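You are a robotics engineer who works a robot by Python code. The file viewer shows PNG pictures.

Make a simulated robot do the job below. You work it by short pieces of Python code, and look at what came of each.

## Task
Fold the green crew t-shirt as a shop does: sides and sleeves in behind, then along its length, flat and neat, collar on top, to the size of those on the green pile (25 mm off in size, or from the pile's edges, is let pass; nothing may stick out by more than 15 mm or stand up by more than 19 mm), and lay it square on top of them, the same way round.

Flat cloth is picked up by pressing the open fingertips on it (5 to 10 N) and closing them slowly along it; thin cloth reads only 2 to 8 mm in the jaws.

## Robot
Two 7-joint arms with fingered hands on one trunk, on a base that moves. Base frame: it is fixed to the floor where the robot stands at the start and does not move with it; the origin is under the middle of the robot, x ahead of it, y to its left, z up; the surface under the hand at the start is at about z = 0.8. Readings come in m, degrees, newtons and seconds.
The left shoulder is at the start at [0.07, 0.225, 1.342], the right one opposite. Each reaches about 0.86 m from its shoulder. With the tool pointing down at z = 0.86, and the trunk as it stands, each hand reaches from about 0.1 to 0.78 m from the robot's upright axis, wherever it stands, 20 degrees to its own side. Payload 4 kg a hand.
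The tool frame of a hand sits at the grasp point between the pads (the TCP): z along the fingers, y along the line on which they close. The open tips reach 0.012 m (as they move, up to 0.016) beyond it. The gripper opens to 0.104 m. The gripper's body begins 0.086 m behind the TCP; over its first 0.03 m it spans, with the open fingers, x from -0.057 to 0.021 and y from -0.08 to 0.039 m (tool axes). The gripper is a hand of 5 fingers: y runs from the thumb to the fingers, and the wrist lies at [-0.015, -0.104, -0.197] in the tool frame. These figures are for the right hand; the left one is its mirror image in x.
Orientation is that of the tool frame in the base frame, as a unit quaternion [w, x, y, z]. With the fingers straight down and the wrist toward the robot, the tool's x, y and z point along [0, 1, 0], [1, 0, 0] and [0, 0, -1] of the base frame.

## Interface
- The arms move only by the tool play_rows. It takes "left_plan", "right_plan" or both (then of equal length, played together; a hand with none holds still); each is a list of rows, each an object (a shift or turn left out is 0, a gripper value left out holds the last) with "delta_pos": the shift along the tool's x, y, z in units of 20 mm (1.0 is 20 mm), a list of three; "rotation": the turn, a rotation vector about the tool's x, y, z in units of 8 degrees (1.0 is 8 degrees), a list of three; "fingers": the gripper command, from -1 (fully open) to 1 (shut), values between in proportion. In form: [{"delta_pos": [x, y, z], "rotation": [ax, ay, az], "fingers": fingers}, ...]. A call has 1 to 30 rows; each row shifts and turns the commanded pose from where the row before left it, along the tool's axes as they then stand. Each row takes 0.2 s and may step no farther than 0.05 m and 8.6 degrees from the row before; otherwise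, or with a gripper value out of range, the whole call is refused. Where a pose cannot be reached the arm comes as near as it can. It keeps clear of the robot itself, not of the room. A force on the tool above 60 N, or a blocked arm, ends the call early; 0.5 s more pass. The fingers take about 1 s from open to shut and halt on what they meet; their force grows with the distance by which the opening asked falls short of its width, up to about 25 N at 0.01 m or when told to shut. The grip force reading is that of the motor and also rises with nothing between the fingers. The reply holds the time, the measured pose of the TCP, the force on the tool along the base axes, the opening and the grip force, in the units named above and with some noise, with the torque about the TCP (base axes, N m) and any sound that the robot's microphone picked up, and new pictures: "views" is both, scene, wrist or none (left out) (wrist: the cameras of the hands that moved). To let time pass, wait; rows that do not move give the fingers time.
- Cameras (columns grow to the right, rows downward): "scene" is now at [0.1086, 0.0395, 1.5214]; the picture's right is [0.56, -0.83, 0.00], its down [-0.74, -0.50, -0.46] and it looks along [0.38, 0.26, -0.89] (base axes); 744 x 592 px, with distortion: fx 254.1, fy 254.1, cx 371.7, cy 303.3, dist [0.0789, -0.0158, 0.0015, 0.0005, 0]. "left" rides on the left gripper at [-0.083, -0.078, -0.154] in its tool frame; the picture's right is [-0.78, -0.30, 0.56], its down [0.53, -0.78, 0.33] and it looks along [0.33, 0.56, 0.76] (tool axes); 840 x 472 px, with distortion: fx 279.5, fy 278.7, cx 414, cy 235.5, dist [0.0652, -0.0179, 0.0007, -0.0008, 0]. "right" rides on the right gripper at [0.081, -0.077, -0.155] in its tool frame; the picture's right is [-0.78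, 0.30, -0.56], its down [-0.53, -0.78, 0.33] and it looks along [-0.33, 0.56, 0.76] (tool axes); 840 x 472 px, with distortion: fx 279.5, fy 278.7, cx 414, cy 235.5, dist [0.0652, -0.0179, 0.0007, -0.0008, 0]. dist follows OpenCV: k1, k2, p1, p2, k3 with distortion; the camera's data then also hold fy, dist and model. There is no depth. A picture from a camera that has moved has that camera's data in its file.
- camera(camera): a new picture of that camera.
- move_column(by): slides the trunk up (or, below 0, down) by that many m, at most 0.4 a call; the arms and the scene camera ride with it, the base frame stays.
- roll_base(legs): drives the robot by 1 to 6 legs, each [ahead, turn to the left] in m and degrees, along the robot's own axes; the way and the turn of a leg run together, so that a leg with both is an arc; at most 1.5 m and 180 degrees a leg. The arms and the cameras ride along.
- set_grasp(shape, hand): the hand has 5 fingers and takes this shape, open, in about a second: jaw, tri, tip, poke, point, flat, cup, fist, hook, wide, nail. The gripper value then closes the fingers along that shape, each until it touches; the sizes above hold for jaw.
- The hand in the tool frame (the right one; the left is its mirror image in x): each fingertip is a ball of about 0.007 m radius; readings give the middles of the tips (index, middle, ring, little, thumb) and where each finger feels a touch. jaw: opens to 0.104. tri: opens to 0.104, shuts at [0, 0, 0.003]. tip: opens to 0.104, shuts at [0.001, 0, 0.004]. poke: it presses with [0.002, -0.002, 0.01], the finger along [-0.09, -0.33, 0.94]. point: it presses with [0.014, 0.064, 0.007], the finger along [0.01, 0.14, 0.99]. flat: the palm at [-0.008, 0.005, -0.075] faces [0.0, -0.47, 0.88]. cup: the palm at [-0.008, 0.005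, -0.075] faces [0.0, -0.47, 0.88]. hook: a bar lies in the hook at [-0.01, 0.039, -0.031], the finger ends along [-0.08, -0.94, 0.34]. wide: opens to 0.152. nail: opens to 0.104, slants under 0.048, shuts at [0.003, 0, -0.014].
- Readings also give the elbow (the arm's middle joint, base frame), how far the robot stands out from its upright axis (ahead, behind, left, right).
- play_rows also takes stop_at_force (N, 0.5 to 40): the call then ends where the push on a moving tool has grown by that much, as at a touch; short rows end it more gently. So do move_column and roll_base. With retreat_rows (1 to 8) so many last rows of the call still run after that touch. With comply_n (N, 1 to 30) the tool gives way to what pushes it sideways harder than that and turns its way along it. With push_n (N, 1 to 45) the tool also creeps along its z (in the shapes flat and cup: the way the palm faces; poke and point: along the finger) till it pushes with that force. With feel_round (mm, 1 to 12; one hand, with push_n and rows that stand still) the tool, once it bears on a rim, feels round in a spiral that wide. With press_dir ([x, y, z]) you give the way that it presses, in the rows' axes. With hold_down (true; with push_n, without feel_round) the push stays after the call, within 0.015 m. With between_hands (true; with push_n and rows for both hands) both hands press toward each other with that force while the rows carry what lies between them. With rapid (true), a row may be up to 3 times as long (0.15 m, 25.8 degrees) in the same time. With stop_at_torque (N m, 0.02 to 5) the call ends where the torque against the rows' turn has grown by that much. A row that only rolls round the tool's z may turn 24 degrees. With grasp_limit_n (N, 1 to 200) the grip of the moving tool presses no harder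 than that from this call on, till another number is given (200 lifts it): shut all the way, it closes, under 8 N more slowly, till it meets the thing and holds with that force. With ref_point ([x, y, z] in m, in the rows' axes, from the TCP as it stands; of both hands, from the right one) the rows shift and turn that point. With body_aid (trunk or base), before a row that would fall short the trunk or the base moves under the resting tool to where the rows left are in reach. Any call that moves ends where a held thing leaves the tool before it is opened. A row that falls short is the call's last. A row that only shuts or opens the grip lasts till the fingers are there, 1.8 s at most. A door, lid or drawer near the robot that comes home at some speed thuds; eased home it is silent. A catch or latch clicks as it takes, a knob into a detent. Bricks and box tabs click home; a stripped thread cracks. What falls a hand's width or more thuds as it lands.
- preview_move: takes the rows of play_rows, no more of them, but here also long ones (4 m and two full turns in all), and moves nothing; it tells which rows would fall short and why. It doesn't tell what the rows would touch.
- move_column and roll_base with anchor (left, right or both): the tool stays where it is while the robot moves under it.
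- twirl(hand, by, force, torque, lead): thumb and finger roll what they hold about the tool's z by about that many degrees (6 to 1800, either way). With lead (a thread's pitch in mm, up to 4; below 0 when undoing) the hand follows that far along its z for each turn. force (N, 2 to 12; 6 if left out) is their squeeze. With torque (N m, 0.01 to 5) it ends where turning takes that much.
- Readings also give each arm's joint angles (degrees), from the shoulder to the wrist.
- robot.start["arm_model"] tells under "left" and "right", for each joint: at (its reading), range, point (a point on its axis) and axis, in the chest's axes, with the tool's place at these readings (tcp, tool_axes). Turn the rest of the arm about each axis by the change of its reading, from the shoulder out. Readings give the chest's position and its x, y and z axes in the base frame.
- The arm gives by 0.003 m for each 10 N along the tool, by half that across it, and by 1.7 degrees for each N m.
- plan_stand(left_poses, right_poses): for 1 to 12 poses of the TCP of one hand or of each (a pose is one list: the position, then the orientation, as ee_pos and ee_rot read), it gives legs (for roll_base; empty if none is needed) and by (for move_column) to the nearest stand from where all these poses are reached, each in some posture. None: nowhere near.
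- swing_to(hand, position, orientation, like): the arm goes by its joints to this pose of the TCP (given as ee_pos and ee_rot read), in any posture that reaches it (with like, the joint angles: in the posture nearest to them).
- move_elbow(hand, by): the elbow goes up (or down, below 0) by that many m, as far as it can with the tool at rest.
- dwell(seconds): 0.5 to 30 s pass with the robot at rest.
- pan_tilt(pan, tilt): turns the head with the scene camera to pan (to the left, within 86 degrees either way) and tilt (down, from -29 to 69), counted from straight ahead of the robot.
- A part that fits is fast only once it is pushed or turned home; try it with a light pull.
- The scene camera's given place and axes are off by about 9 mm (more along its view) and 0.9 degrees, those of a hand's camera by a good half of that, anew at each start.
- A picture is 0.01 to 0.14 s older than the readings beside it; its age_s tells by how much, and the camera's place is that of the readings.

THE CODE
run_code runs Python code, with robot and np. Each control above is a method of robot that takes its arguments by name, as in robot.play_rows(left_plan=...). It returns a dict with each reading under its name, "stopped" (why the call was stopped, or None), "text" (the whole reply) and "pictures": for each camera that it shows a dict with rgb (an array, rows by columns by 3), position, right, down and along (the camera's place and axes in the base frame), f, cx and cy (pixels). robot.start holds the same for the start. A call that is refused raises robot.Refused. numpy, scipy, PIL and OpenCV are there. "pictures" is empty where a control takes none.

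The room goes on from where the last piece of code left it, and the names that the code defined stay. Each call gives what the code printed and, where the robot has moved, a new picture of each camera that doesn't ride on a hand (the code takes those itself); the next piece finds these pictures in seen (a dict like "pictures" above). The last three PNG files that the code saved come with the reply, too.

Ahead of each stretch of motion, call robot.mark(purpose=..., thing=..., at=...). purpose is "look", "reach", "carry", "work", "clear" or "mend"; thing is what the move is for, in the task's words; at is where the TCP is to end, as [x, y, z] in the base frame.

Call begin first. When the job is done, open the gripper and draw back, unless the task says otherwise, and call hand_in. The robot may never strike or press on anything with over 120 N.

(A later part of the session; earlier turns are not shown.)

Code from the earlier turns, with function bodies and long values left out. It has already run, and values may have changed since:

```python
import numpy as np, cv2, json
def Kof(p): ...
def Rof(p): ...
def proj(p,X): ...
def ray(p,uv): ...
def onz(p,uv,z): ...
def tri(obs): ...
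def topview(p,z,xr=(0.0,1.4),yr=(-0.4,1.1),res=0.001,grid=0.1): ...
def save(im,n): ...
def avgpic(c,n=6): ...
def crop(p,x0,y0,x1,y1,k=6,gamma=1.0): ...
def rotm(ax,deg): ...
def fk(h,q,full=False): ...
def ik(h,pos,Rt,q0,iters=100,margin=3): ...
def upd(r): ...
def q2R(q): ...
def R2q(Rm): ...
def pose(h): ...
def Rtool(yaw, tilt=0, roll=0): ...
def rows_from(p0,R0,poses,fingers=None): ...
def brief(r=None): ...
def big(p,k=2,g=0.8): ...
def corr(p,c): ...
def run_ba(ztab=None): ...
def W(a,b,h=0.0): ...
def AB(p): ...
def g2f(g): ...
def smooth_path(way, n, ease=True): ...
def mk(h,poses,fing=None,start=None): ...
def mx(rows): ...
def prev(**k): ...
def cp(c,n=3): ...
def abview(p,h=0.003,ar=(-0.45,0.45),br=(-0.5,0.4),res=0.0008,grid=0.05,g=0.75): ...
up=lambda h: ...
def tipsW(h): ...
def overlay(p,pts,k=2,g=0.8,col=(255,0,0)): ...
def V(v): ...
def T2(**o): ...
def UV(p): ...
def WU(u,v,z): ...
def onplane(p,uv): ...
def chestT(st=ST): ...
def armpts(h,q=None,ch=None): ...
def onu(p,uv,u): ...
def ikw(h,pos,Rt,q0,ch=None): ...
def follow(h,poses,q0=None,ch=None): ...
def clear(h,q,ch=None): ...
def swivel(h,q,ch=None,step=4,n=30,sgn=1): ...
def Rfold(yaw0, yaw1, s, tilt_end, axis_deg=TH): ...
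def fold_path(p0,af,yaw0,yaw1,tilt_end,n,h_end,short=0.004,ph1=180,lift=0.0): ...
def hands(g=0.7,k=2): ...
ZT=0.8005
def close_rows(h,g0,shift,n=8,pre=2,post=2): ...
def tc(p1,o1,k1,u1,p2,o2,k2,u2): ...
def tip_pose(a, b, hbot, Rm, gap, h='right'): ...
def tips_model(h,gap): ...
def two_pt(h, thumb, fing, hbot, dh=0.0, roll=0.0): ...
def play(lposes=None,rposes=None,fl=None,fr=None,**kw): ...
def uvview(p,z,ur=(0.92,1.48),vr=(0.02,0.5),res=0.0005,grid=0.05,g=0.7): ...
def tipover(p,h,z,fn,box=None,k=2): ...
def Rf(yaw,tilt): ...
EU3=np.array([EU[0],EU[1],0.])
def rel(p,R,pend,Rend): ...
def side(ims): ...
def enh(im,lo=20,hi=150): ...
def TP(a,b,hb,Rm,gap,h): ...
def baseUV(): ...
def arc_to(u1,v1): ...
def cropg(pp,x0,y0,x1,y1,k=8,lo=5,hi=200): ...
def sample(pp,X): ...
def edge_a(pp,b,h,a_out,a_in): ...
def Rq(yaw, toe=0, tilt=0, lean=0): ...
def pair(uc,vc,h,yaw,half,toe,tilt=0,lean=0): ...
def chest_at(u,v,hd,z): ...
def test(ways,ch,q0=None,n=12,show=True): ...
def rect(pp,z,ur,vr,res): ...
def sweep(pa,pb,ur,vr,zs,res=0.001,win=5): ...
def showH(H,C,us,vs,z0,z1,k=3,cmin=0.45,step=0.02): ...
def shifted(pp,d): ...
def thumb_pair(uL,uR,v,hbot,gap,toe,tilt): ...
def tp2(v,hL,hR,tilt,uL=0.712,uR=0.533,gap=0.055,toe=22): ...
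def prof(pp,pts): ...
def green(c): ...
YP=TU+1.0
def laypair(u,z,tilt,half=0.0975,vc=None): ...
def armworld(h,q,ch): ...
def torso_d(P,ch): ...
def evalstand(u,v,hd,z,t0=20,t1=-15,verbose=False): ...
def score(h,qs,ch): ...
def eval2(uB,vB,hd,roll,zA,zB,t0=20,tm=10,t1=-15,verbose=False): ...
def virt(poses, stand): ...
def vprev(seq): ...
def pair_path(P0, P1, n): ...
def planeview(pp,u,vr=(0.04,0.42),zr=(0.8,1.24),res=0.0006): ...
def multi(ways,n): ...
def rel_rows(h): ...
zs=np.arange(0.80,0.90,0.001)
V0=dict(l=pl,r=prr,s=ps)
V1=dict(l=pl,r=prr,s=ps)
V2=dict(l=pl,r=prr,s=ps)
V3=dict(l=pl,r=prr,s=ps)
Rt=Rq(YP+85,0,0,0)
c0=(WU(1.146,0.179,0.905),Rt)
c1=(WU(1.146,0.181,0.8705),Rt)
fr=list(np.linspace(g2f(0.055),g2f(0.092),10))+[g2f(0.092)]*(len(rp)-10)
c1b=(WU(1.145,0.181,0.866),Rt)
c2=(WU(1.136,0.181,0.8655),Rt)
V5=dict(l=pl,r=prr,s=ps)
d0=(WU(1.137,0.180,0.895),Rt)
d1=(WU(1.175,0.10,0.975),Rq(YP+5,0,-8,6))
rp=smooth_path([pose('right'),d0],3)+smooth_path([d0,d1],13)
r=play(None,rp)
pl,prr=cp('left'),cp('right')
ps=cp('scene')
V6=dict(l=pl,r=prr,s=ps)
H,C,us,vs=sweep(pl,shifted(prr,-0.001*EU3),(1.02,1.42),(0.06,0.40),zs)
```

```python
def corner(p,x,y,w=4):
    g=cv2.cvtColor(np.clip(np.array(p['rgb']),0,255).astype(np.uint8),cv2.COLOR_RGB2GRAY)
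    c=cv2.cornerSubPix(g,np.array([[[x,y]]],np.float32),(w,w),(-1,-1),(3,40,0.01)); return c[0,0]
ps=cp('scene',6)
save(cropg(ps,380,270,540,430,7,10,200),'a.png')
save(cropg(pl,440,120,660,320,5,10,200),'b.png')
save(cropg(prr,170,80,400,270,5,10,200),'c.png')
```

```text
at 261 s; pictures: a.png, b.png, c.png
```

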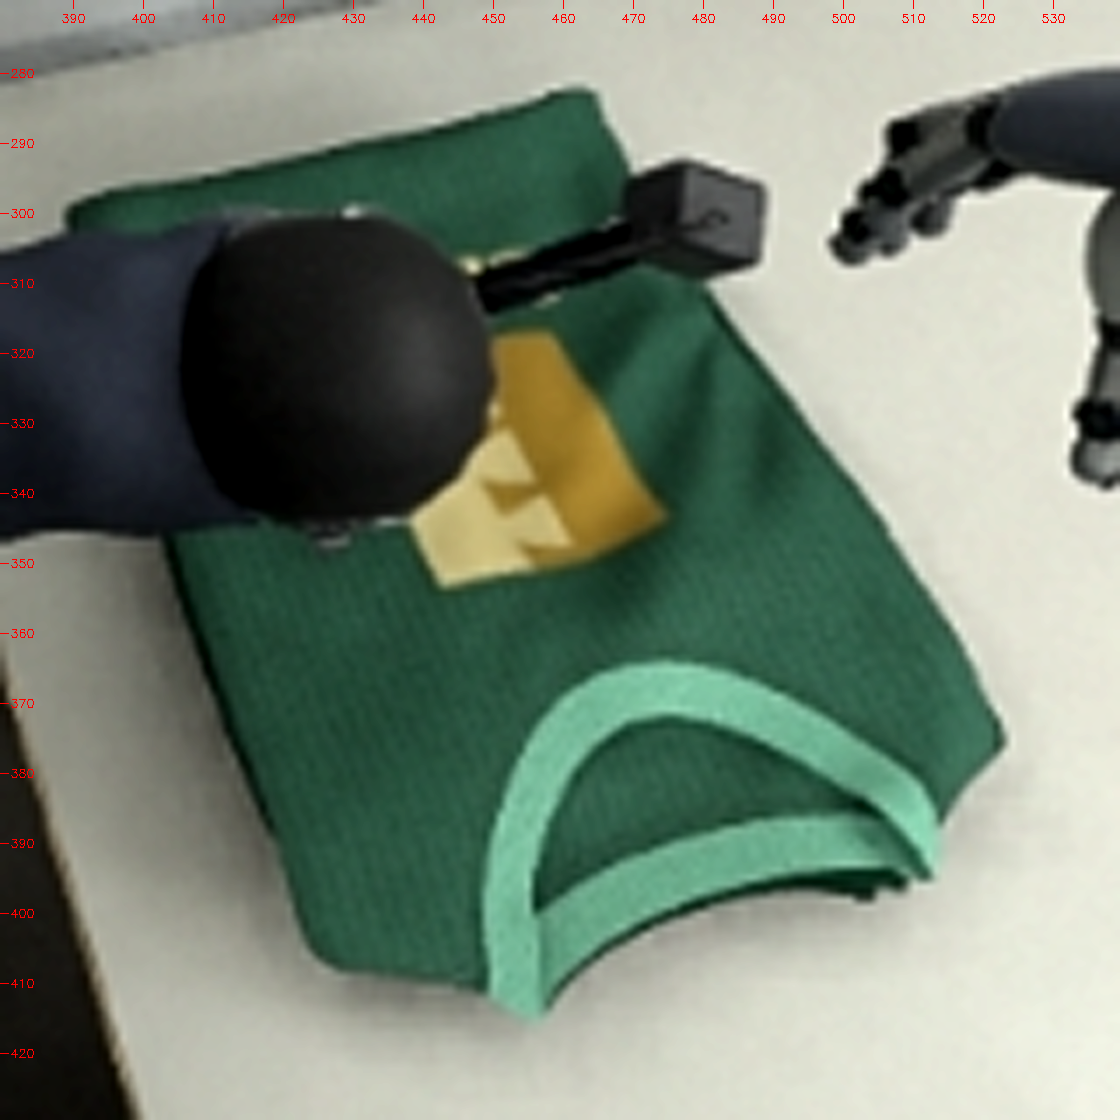

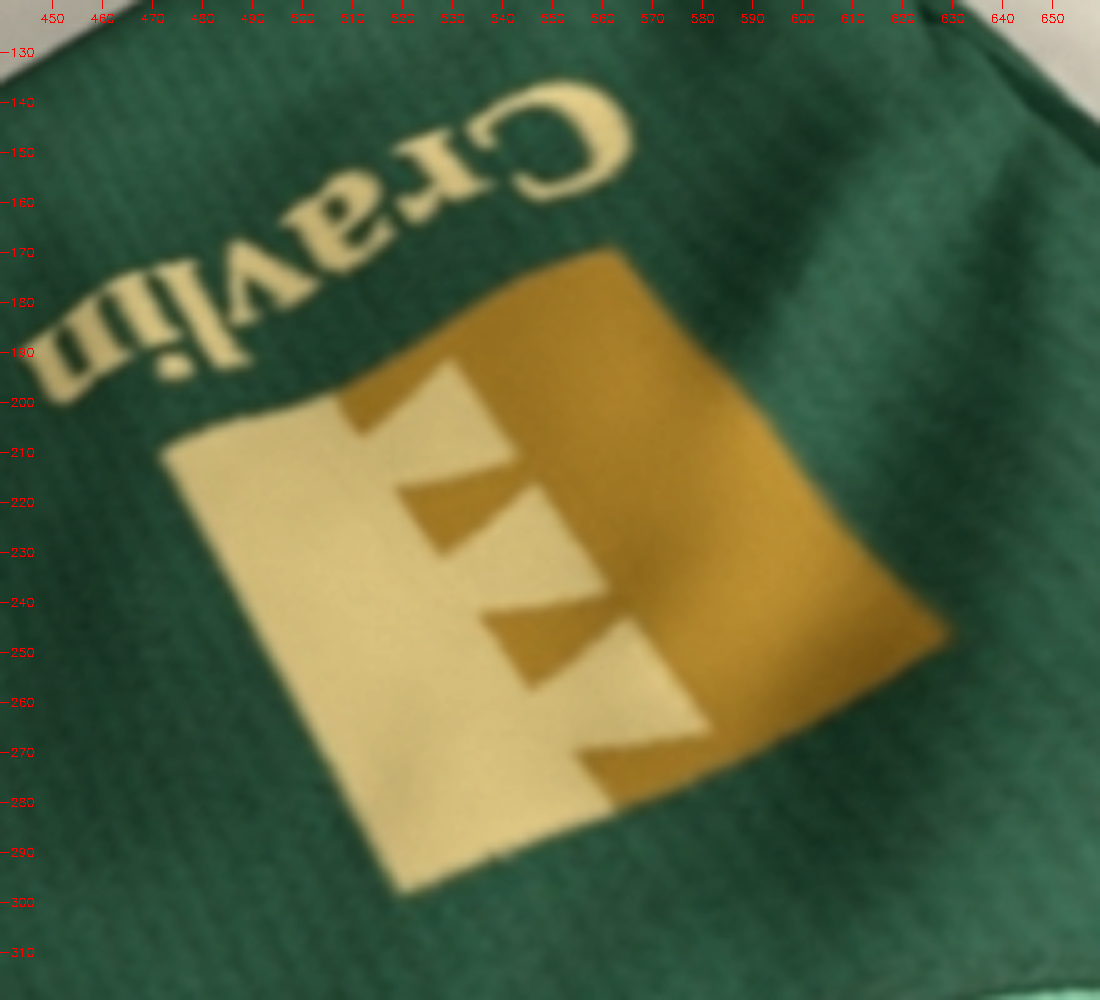

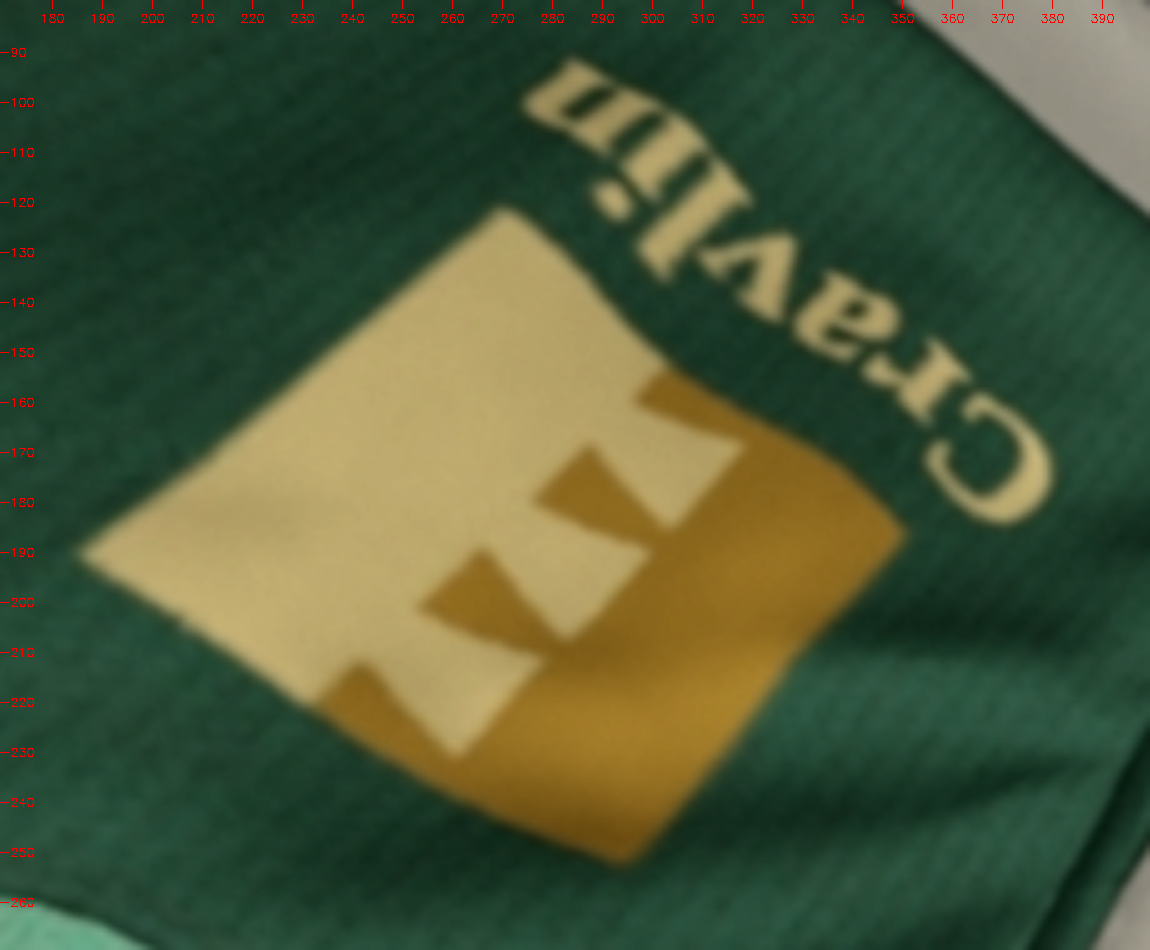

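```python
pts={'nearL':((442.5,353.8),(519.5,299),(184.5,190.3)),'nearR':((475,343.3),(630.5,246.5),(296,253.5)),'farR':((458,317),(562,168.3),(351.5,186.3))}
for k,(s_,l_,r_) in pts.items():
    for nm,obs in dict(lr=[(pl,l_),(prr,r_)],sr=[(ps,s_),(prr,r_)],sl=[(ps,s_),(pl,l_)],all=[(ps,s_),(pl,l_),(prr,r_)]).items():
        X,e=tri([(p,np.array(x,float)) for p,x in obs]); print(k,nm,np.round(UV(X),4),round((X[2]-ZT)*1000,1),e)
# wide-baseline for the pile: right cam in V5 and V6, pile's shoulder corner
save(cropg(V5['r'],180,250,330,472,5,10,200),'a.png')
save(cropg(prr,180,300,380,450,5,10,200),'b.png')
```

```text
nearL lr [1.1734 0.2769 0.8706] 70.1 [array([-0.2, -0.6]), array([-0.6,  0.4])]
nearL sr [1.1742 0.2773 0.8698] 69.3 [array([0., 0.]), array([ 0.1, -0.1])]
nearL sl [1.1734 0.2773 0.8708] 70.3 [array([0.2, 0.1]), array([-0.7, -0.4])]
nearL all [1.1737 0.2771 0.8701] 69.6 [array([0.2, 0.1]), array([-0.6, -0.7]), array([-0.4,  0.2])]
nearR lr [1.1792 0.179  0.8682] 67.7 [array([-0.1, -0.3]), array([-0.2,  0.2])]
nearR sr [1.1796 0.179  0.8705] 70.0 [array([0.2, 0.2]), array([ 0.3, -0.8])]
nearR sl [1.1775 0.1831 0.8783] 77.8 [array([0., 0.]), array([-0.1, -0. ])]
nearR all [1.1793 0.1793 0.8703] 69.8 [array([0.1, 0.4]), array([ 0.3, -1.1]), array([-0.2, -0.6])]
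farR lr [1.2752 0.1798 0.8597] 59.2 [array([-0. , -0.1]), array([-0.1,  0.1])]
farR sr [1.2757 0.1797 0.8602] 59.7 [array([0. , 0.2]), array([ 0.3, -0.4])]
farR sl [1.2738 0.1814 0.8638] 63.3 [array([0.1, 0.2]), array([-0.4, -0.5])]
farR all [1.2754 0.1798 0.8601] 59.6 [array([0. , 0.3]), array([-0.1, -0.5]), array([ 0.1, -0.2])]
at 261 s; pictures: a.png, b.png
```

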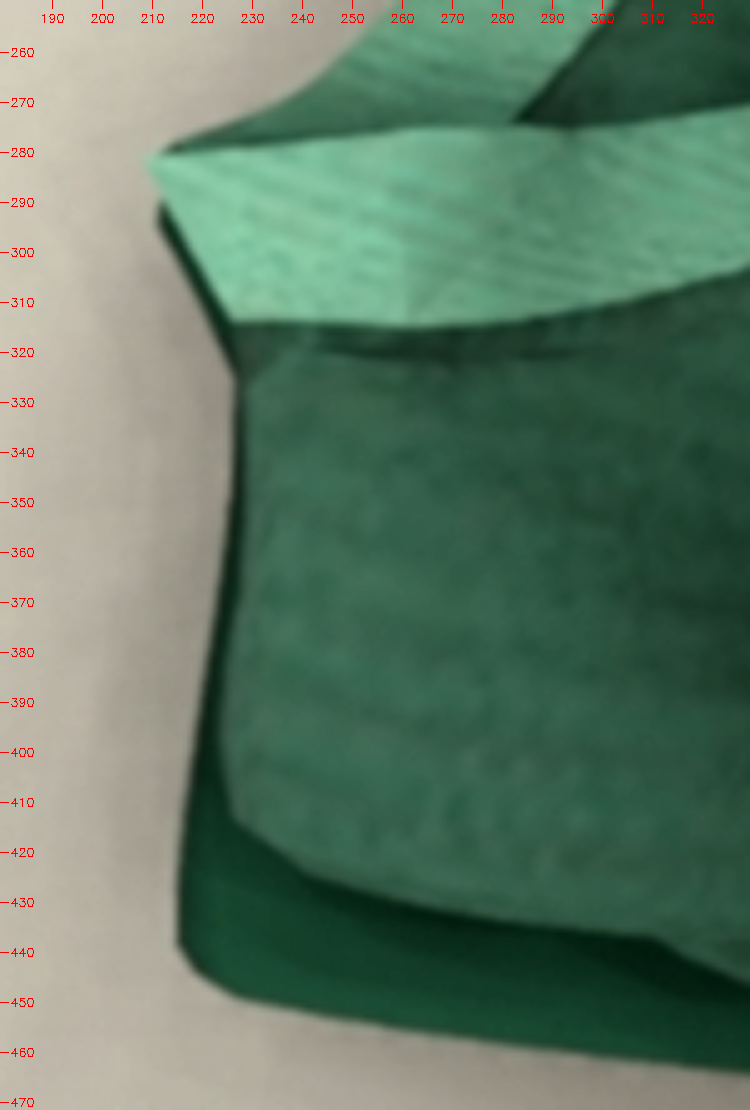

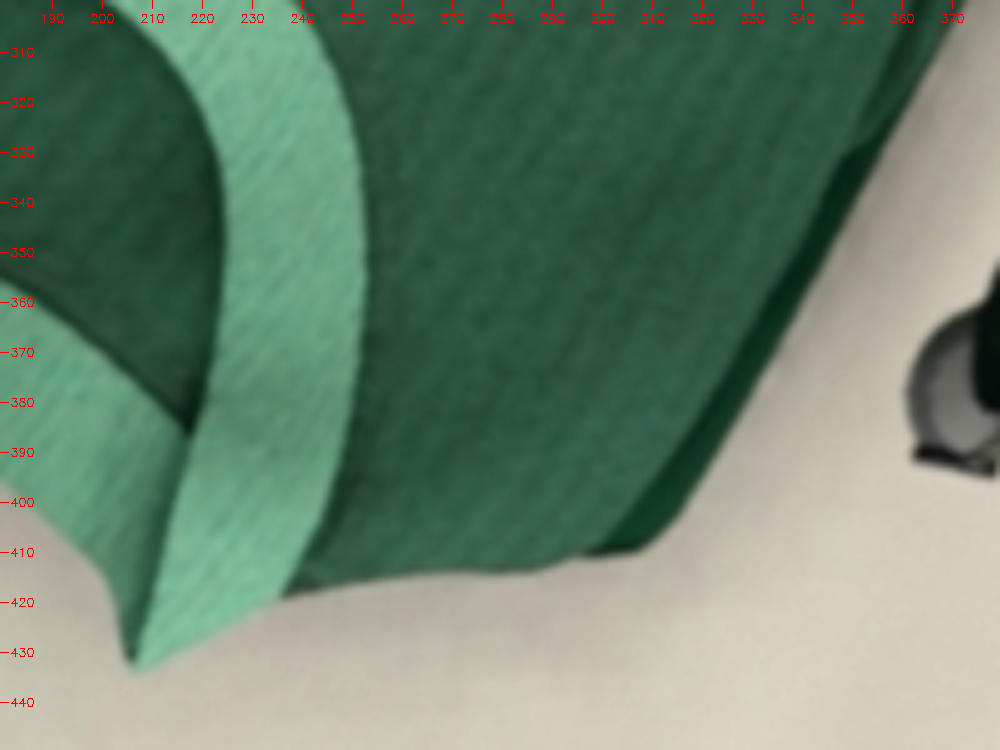

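```python
def sweepN(views,ur,vr,zs,res=0.001,win=4):
    sc=[]
    for z in zs:
        ims=[]
        for p in views:
            A,oa,us,vs=rect(p,z,ur,vr,res); A=np.log(A+8); A=A-cv2.GaussianBlur(A,(0,0),4); ims.append((A,oa))
        f=lambda x: cv2.GaussianBlur(x,(0,0),win)
        tot=0;cnt=0
        for i in range(len(ims)):
            for j in range(i+1,len(ims)):
                (A,oa),(B,ob)=ims[i],ims[j]
                n=f(A*B)/np.sqrt(f(A*A)*f(B*B)+1e-9); ok=oa&ob
                tot=tot+n*ok; cnt=cnt+ok
        sc.append(np.where(cnt>0,tot/np.maximum(cnt,1),-1))
    sc=np.array(sc); return zs[sc.argmax(0)],sc.max(0),us,vs
z2=np.arange(0.84,0.895,0.001)
H,C,us,vs=sweepN([V3['l'],V3['r'],V2['r']],(1.32,1.41),(0.08,0.38),z2)
h1=showH(H,C,us,vs,0.83,0.89,k=4,cmin=0.25,step=0.01)
H,C,us,vs=sweepN([V0['l'],V0['r'],V1['l'],V1['r']],(1.32,1.41),(0.08,0.38),z2)
h2=showH(H,C,us,vs,0.83,0.89,k=4,cmin=0.25,step=0.01)
save(np.vstack([h1,h2]),'h.png')
save(side([cropg(prr,360,110,470,260,6,10,150),cropg(pl,520,40,660,190,6,10,150)]),'a.png')
save(side([cropg(prr,200,0,340,100,5,10,150),cropg(pl,360,130,460,230,5,10,150)]),'b.png')
```

```text
at 261 s; pictures: h.png, a.png, b.png
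```

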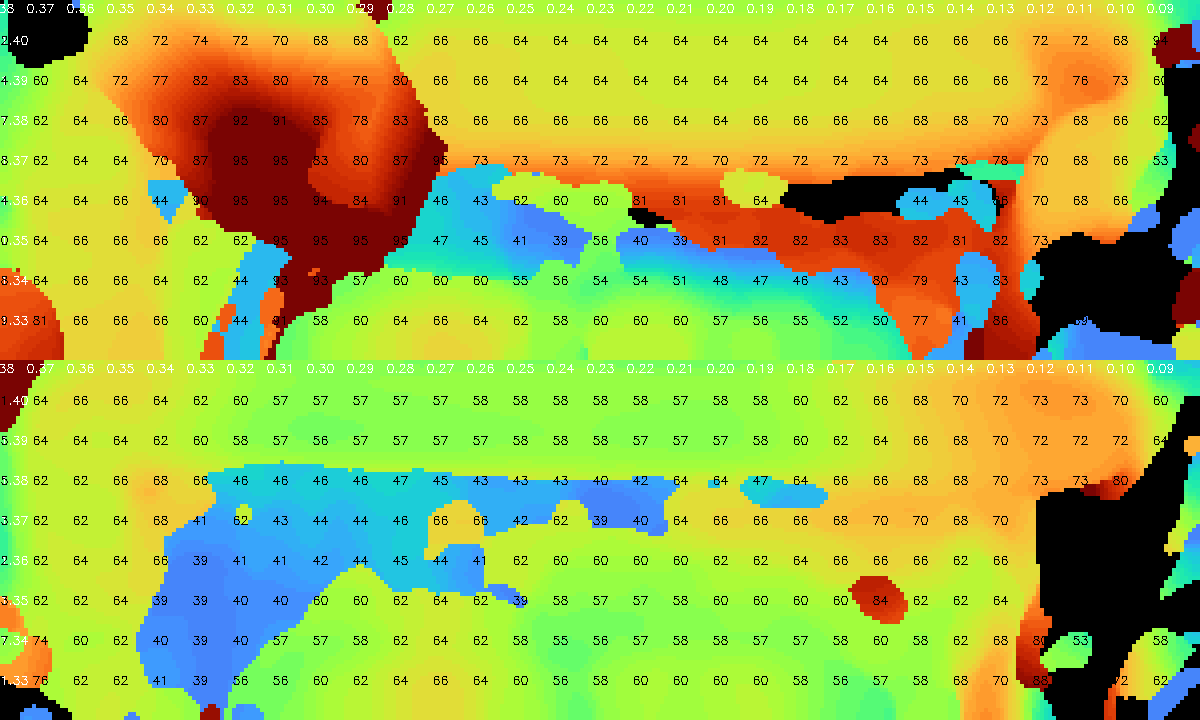

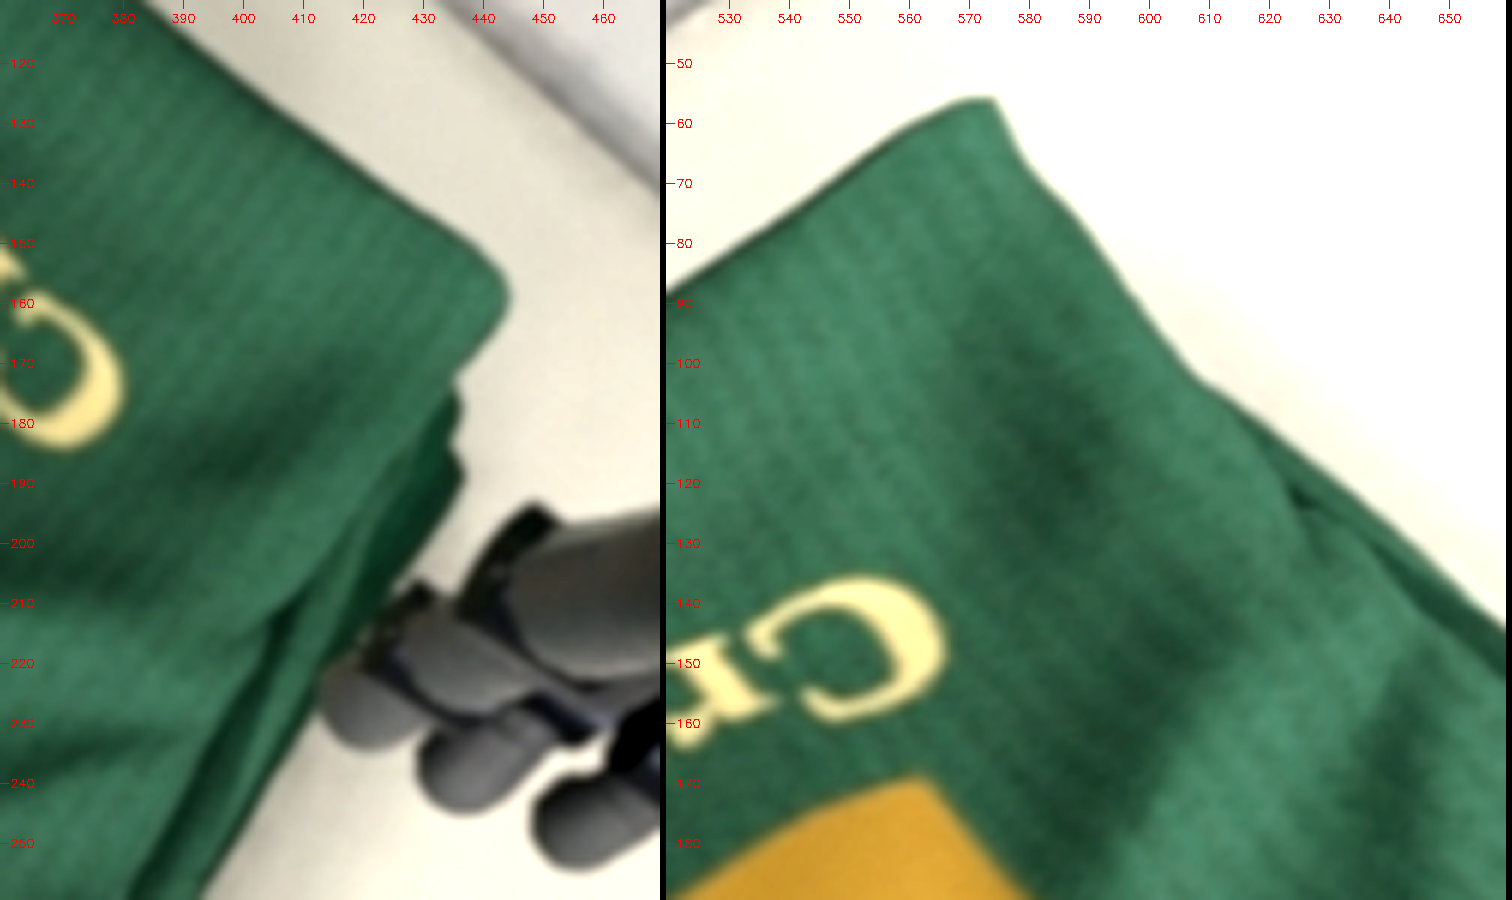

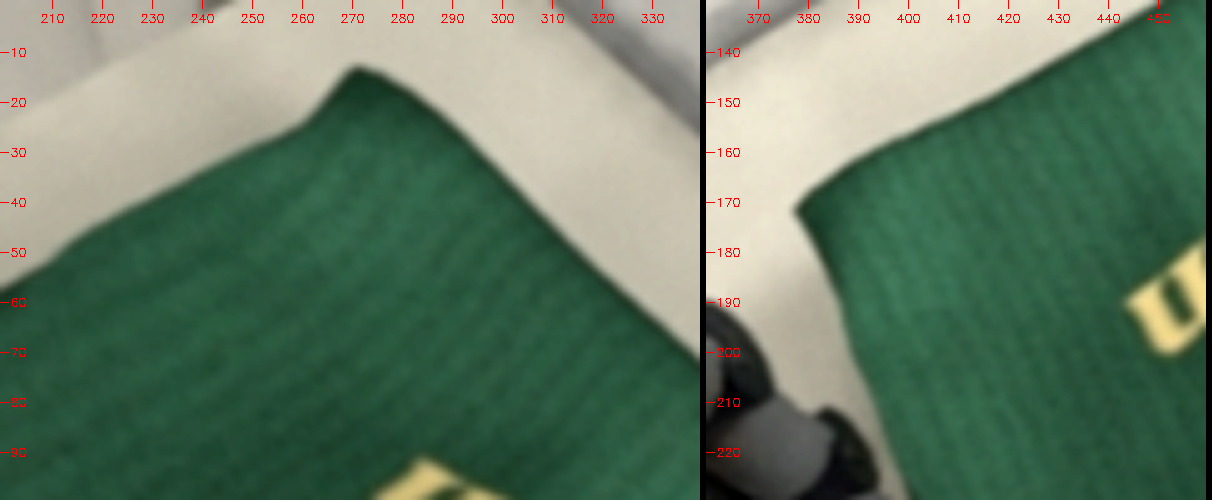

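```python
eL=(WU(1.15,0.49,1.03),Rq(YP-12,0,-5,-8)); eR=(WU(1.08,-0.02,1.03),Rq(YP+12,0,-5,6))
lp=smooth_path([pose('left'),eL],9); rp=smooth_path([pose('right'),eR],9)
fl=list(np.linspace(g2f(0.054),-1,6))+[-1]*3; fr=list(np.linspace(g2f(0.092),-1,3))+[-1]*6
prev(left_plan=mk('left',lp,fl),right_plan=mk('right',rp,fr))
```

```text
{'left_plan': (np.float64(0.023), np.float64(1.8)), 'right_plan': (np.float64(0.023), np.float64(1.0))} every row is in reach
left fingertips at the last pose, as now bent (base frame): [[0.867, 0.935, 1.024], [0.863, 0.951, 1.022], [0.859, 0.967, 1.022], [0.858, 0.985, 1.034], [0.797, 0.924, 1.03]]
right fingertips at the last pose, as now bent (base frame): [[1.023, 0.479, 1.022], [1.033, 0.466, 1.02], [1.044, 0.453, 1.023], [1.055, 0.44, 1.038], [0.943, 0.409, 1.032]]
at 261 s; pictures: scene
```

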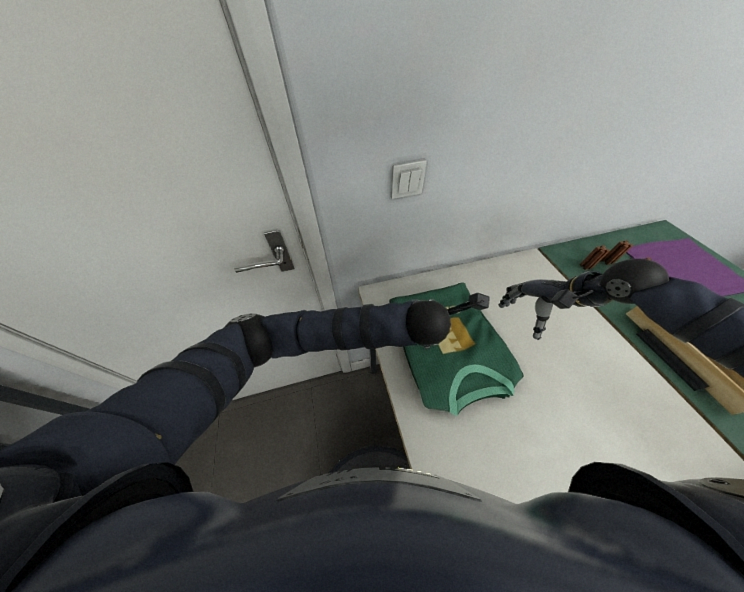

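```python
robot.mark(purpose='clear',thing='green t-shirt on the pile',at=eR[0].tolist())
r=play(lp,rp,fl,fr); brief()
pl,prr=cp('left'),cp('right'); ps=cp('scene',6); V7=dict(l=pl,r=prr,s=ps)
save(side([big(pl,1,0.7),big(prr,1,0.7)]),'lr.png')
H,C,us,vs=sweepN([V6['l'],V7['l'],V6['r']],(1.02,1.42),(0.06,0.40),np.arange(0.83,0.895,0.001),win=5)
save(showH(H,C,us,vs,0.83,0.89,cmin=0.25),'h.png')
save(uvview(ps,0.86),'s.png')
```

```text
t 263.0 stopped None base [0.5116, 0.8572, 10.6] chest [0.5094, 0.8569, 1.3175]
left [0.8316 0.9335 1.03  ] F [1.9, -0.5, 0.6] gap 0.0984 grip 0.1 q [55.9, 23.8, -84.4, 140.4, 27.4, -111.7, 105.5]
right [0.9848 0.4415 1.0312] F [2.5, 1.7, -1.0] gap 0.104 grip 0.1 q [15.4, 104.8, -45.1, 101.0, 132.5, -36.5, -47.7]
at 263 s; pictures: scene, lr.png, h.png, s.png
```

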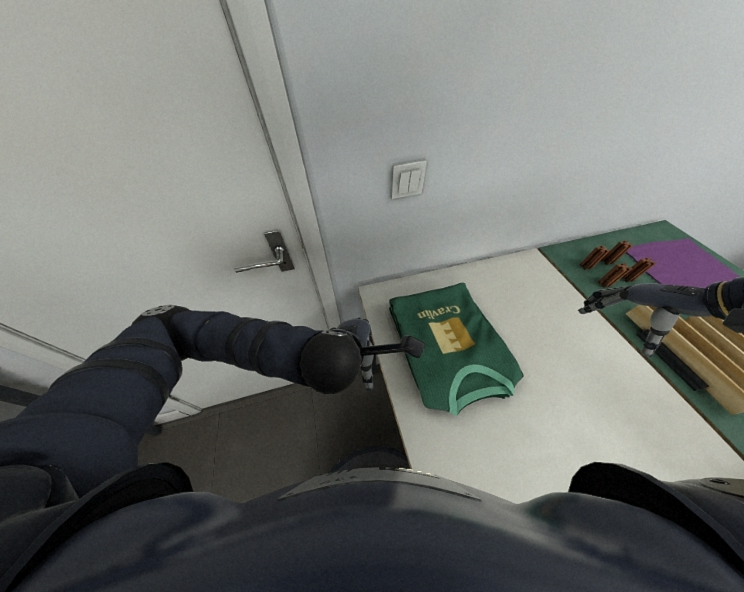

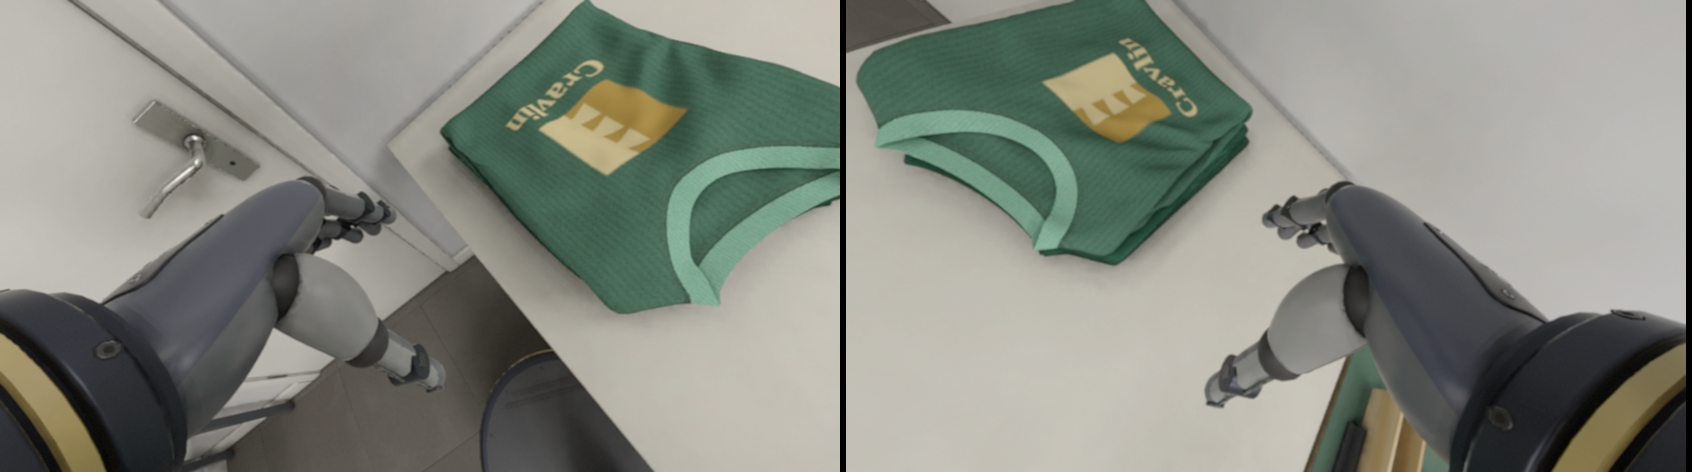

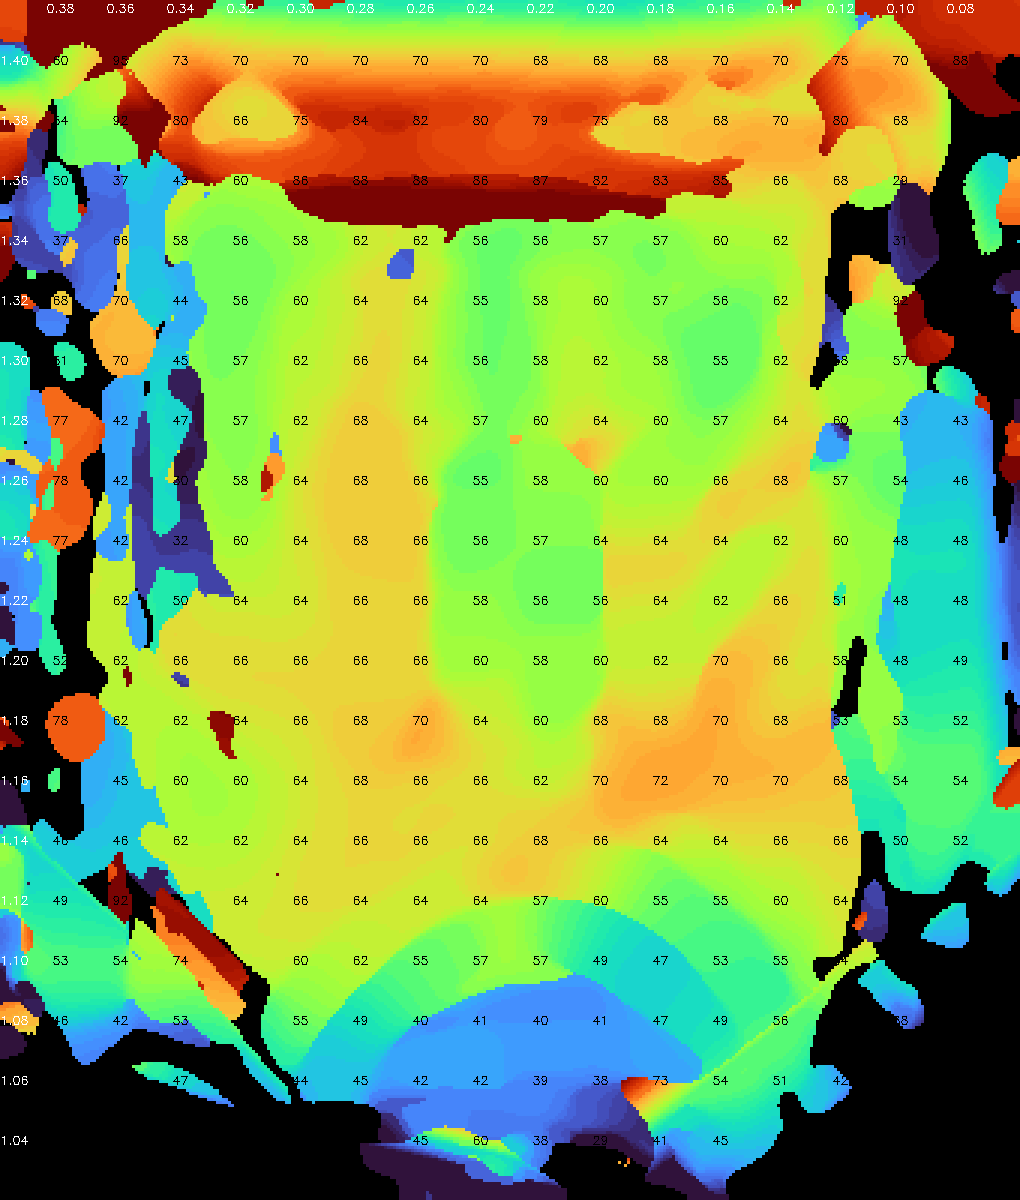

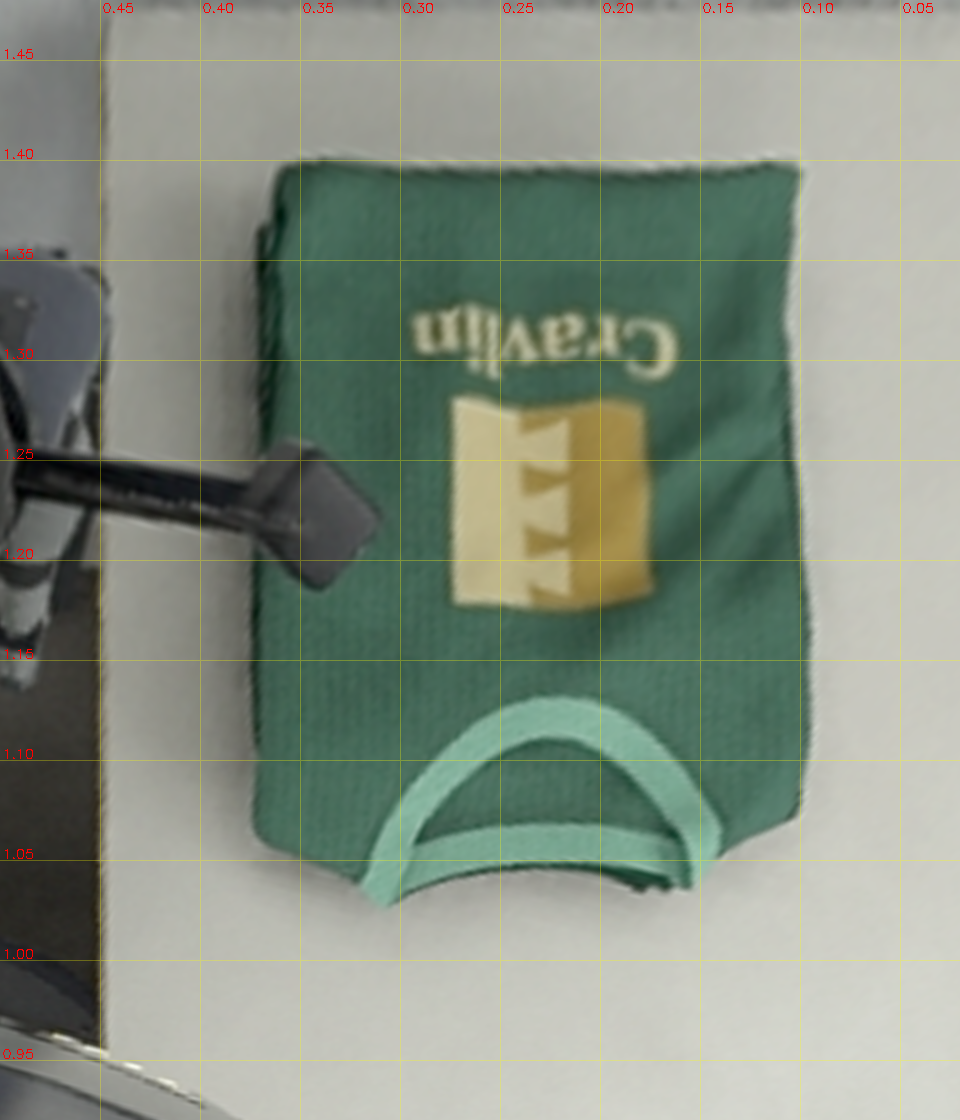

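```python
save(cropg(pl,420,0,840,340,3,10,150),'a.png')
save(cropg(prr,0,0,430,290,3,10,150),'b.png')
H,C,us,vs=sweep(V7['l'],V7['r'],(1.02,1.42),(0.06,0.40),np.arange(0.83,0.895,0.001))
save(showH(H,C,us,vs,0.83,0.89,cmin=0.3),'h.png')
```

```text
at 263 s; pictures: a.png, b.png, h.png
```

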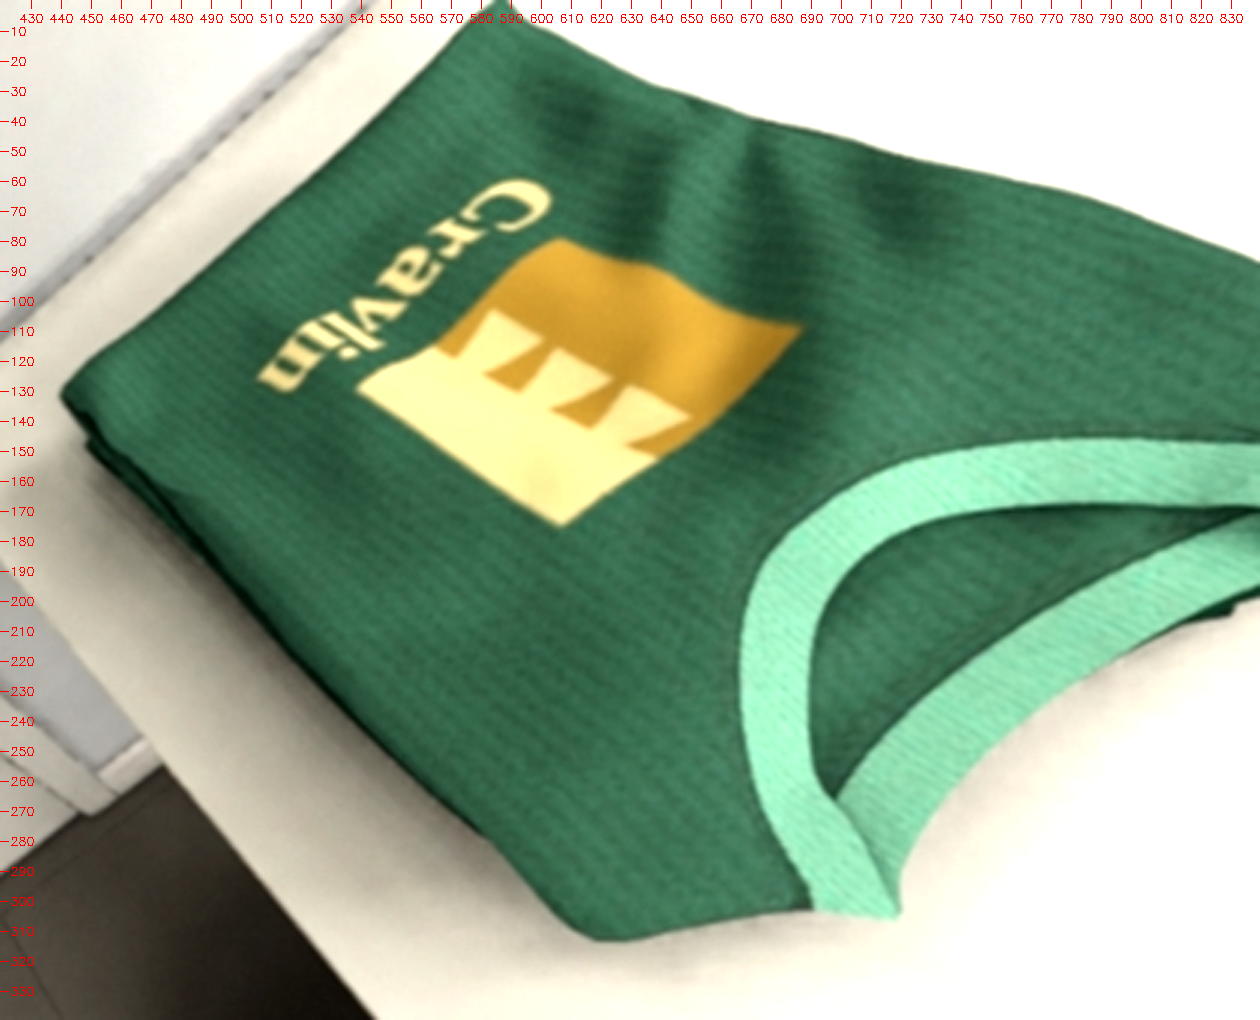

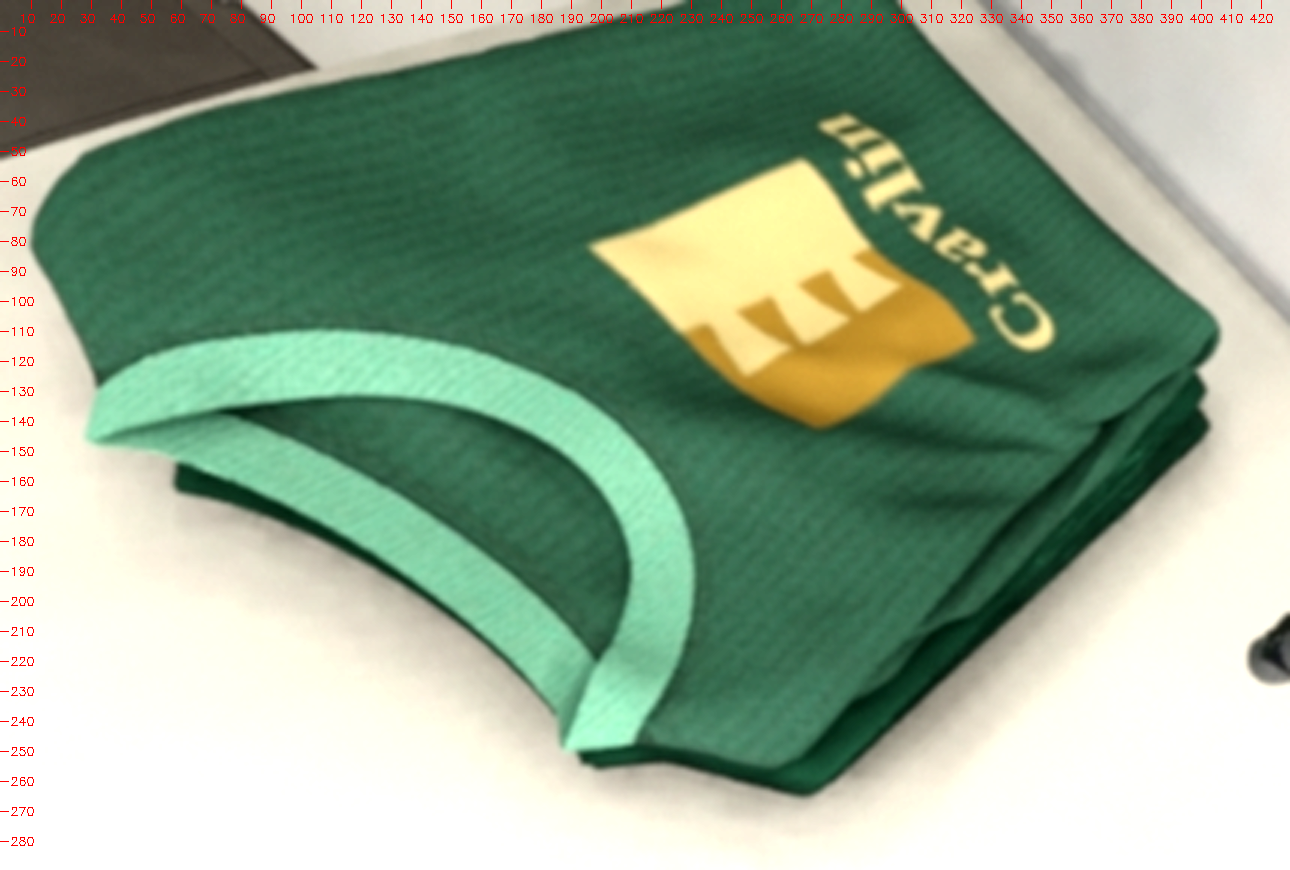

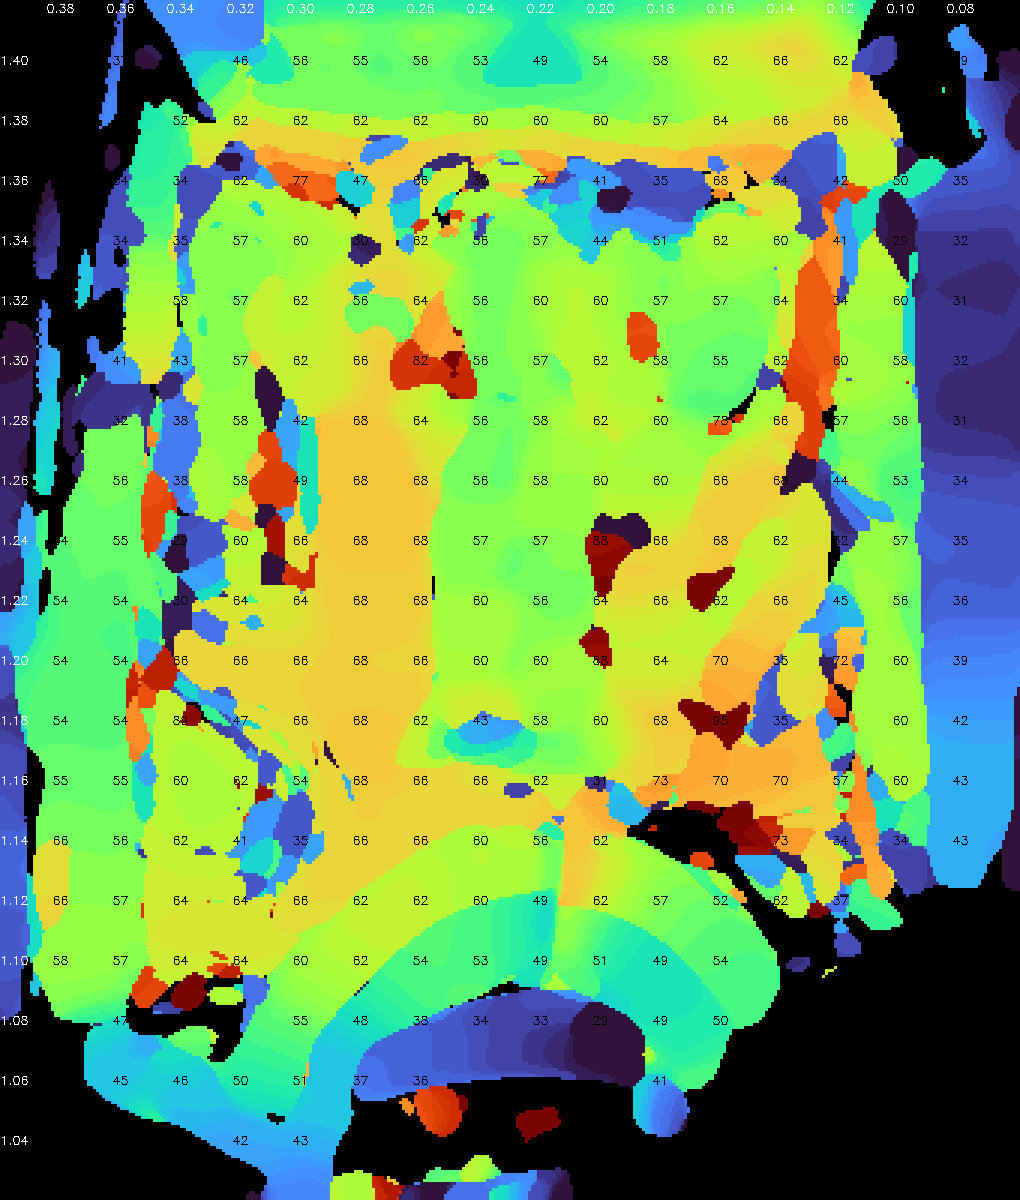

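Request:
hand_in()

```text
Handed in.
```

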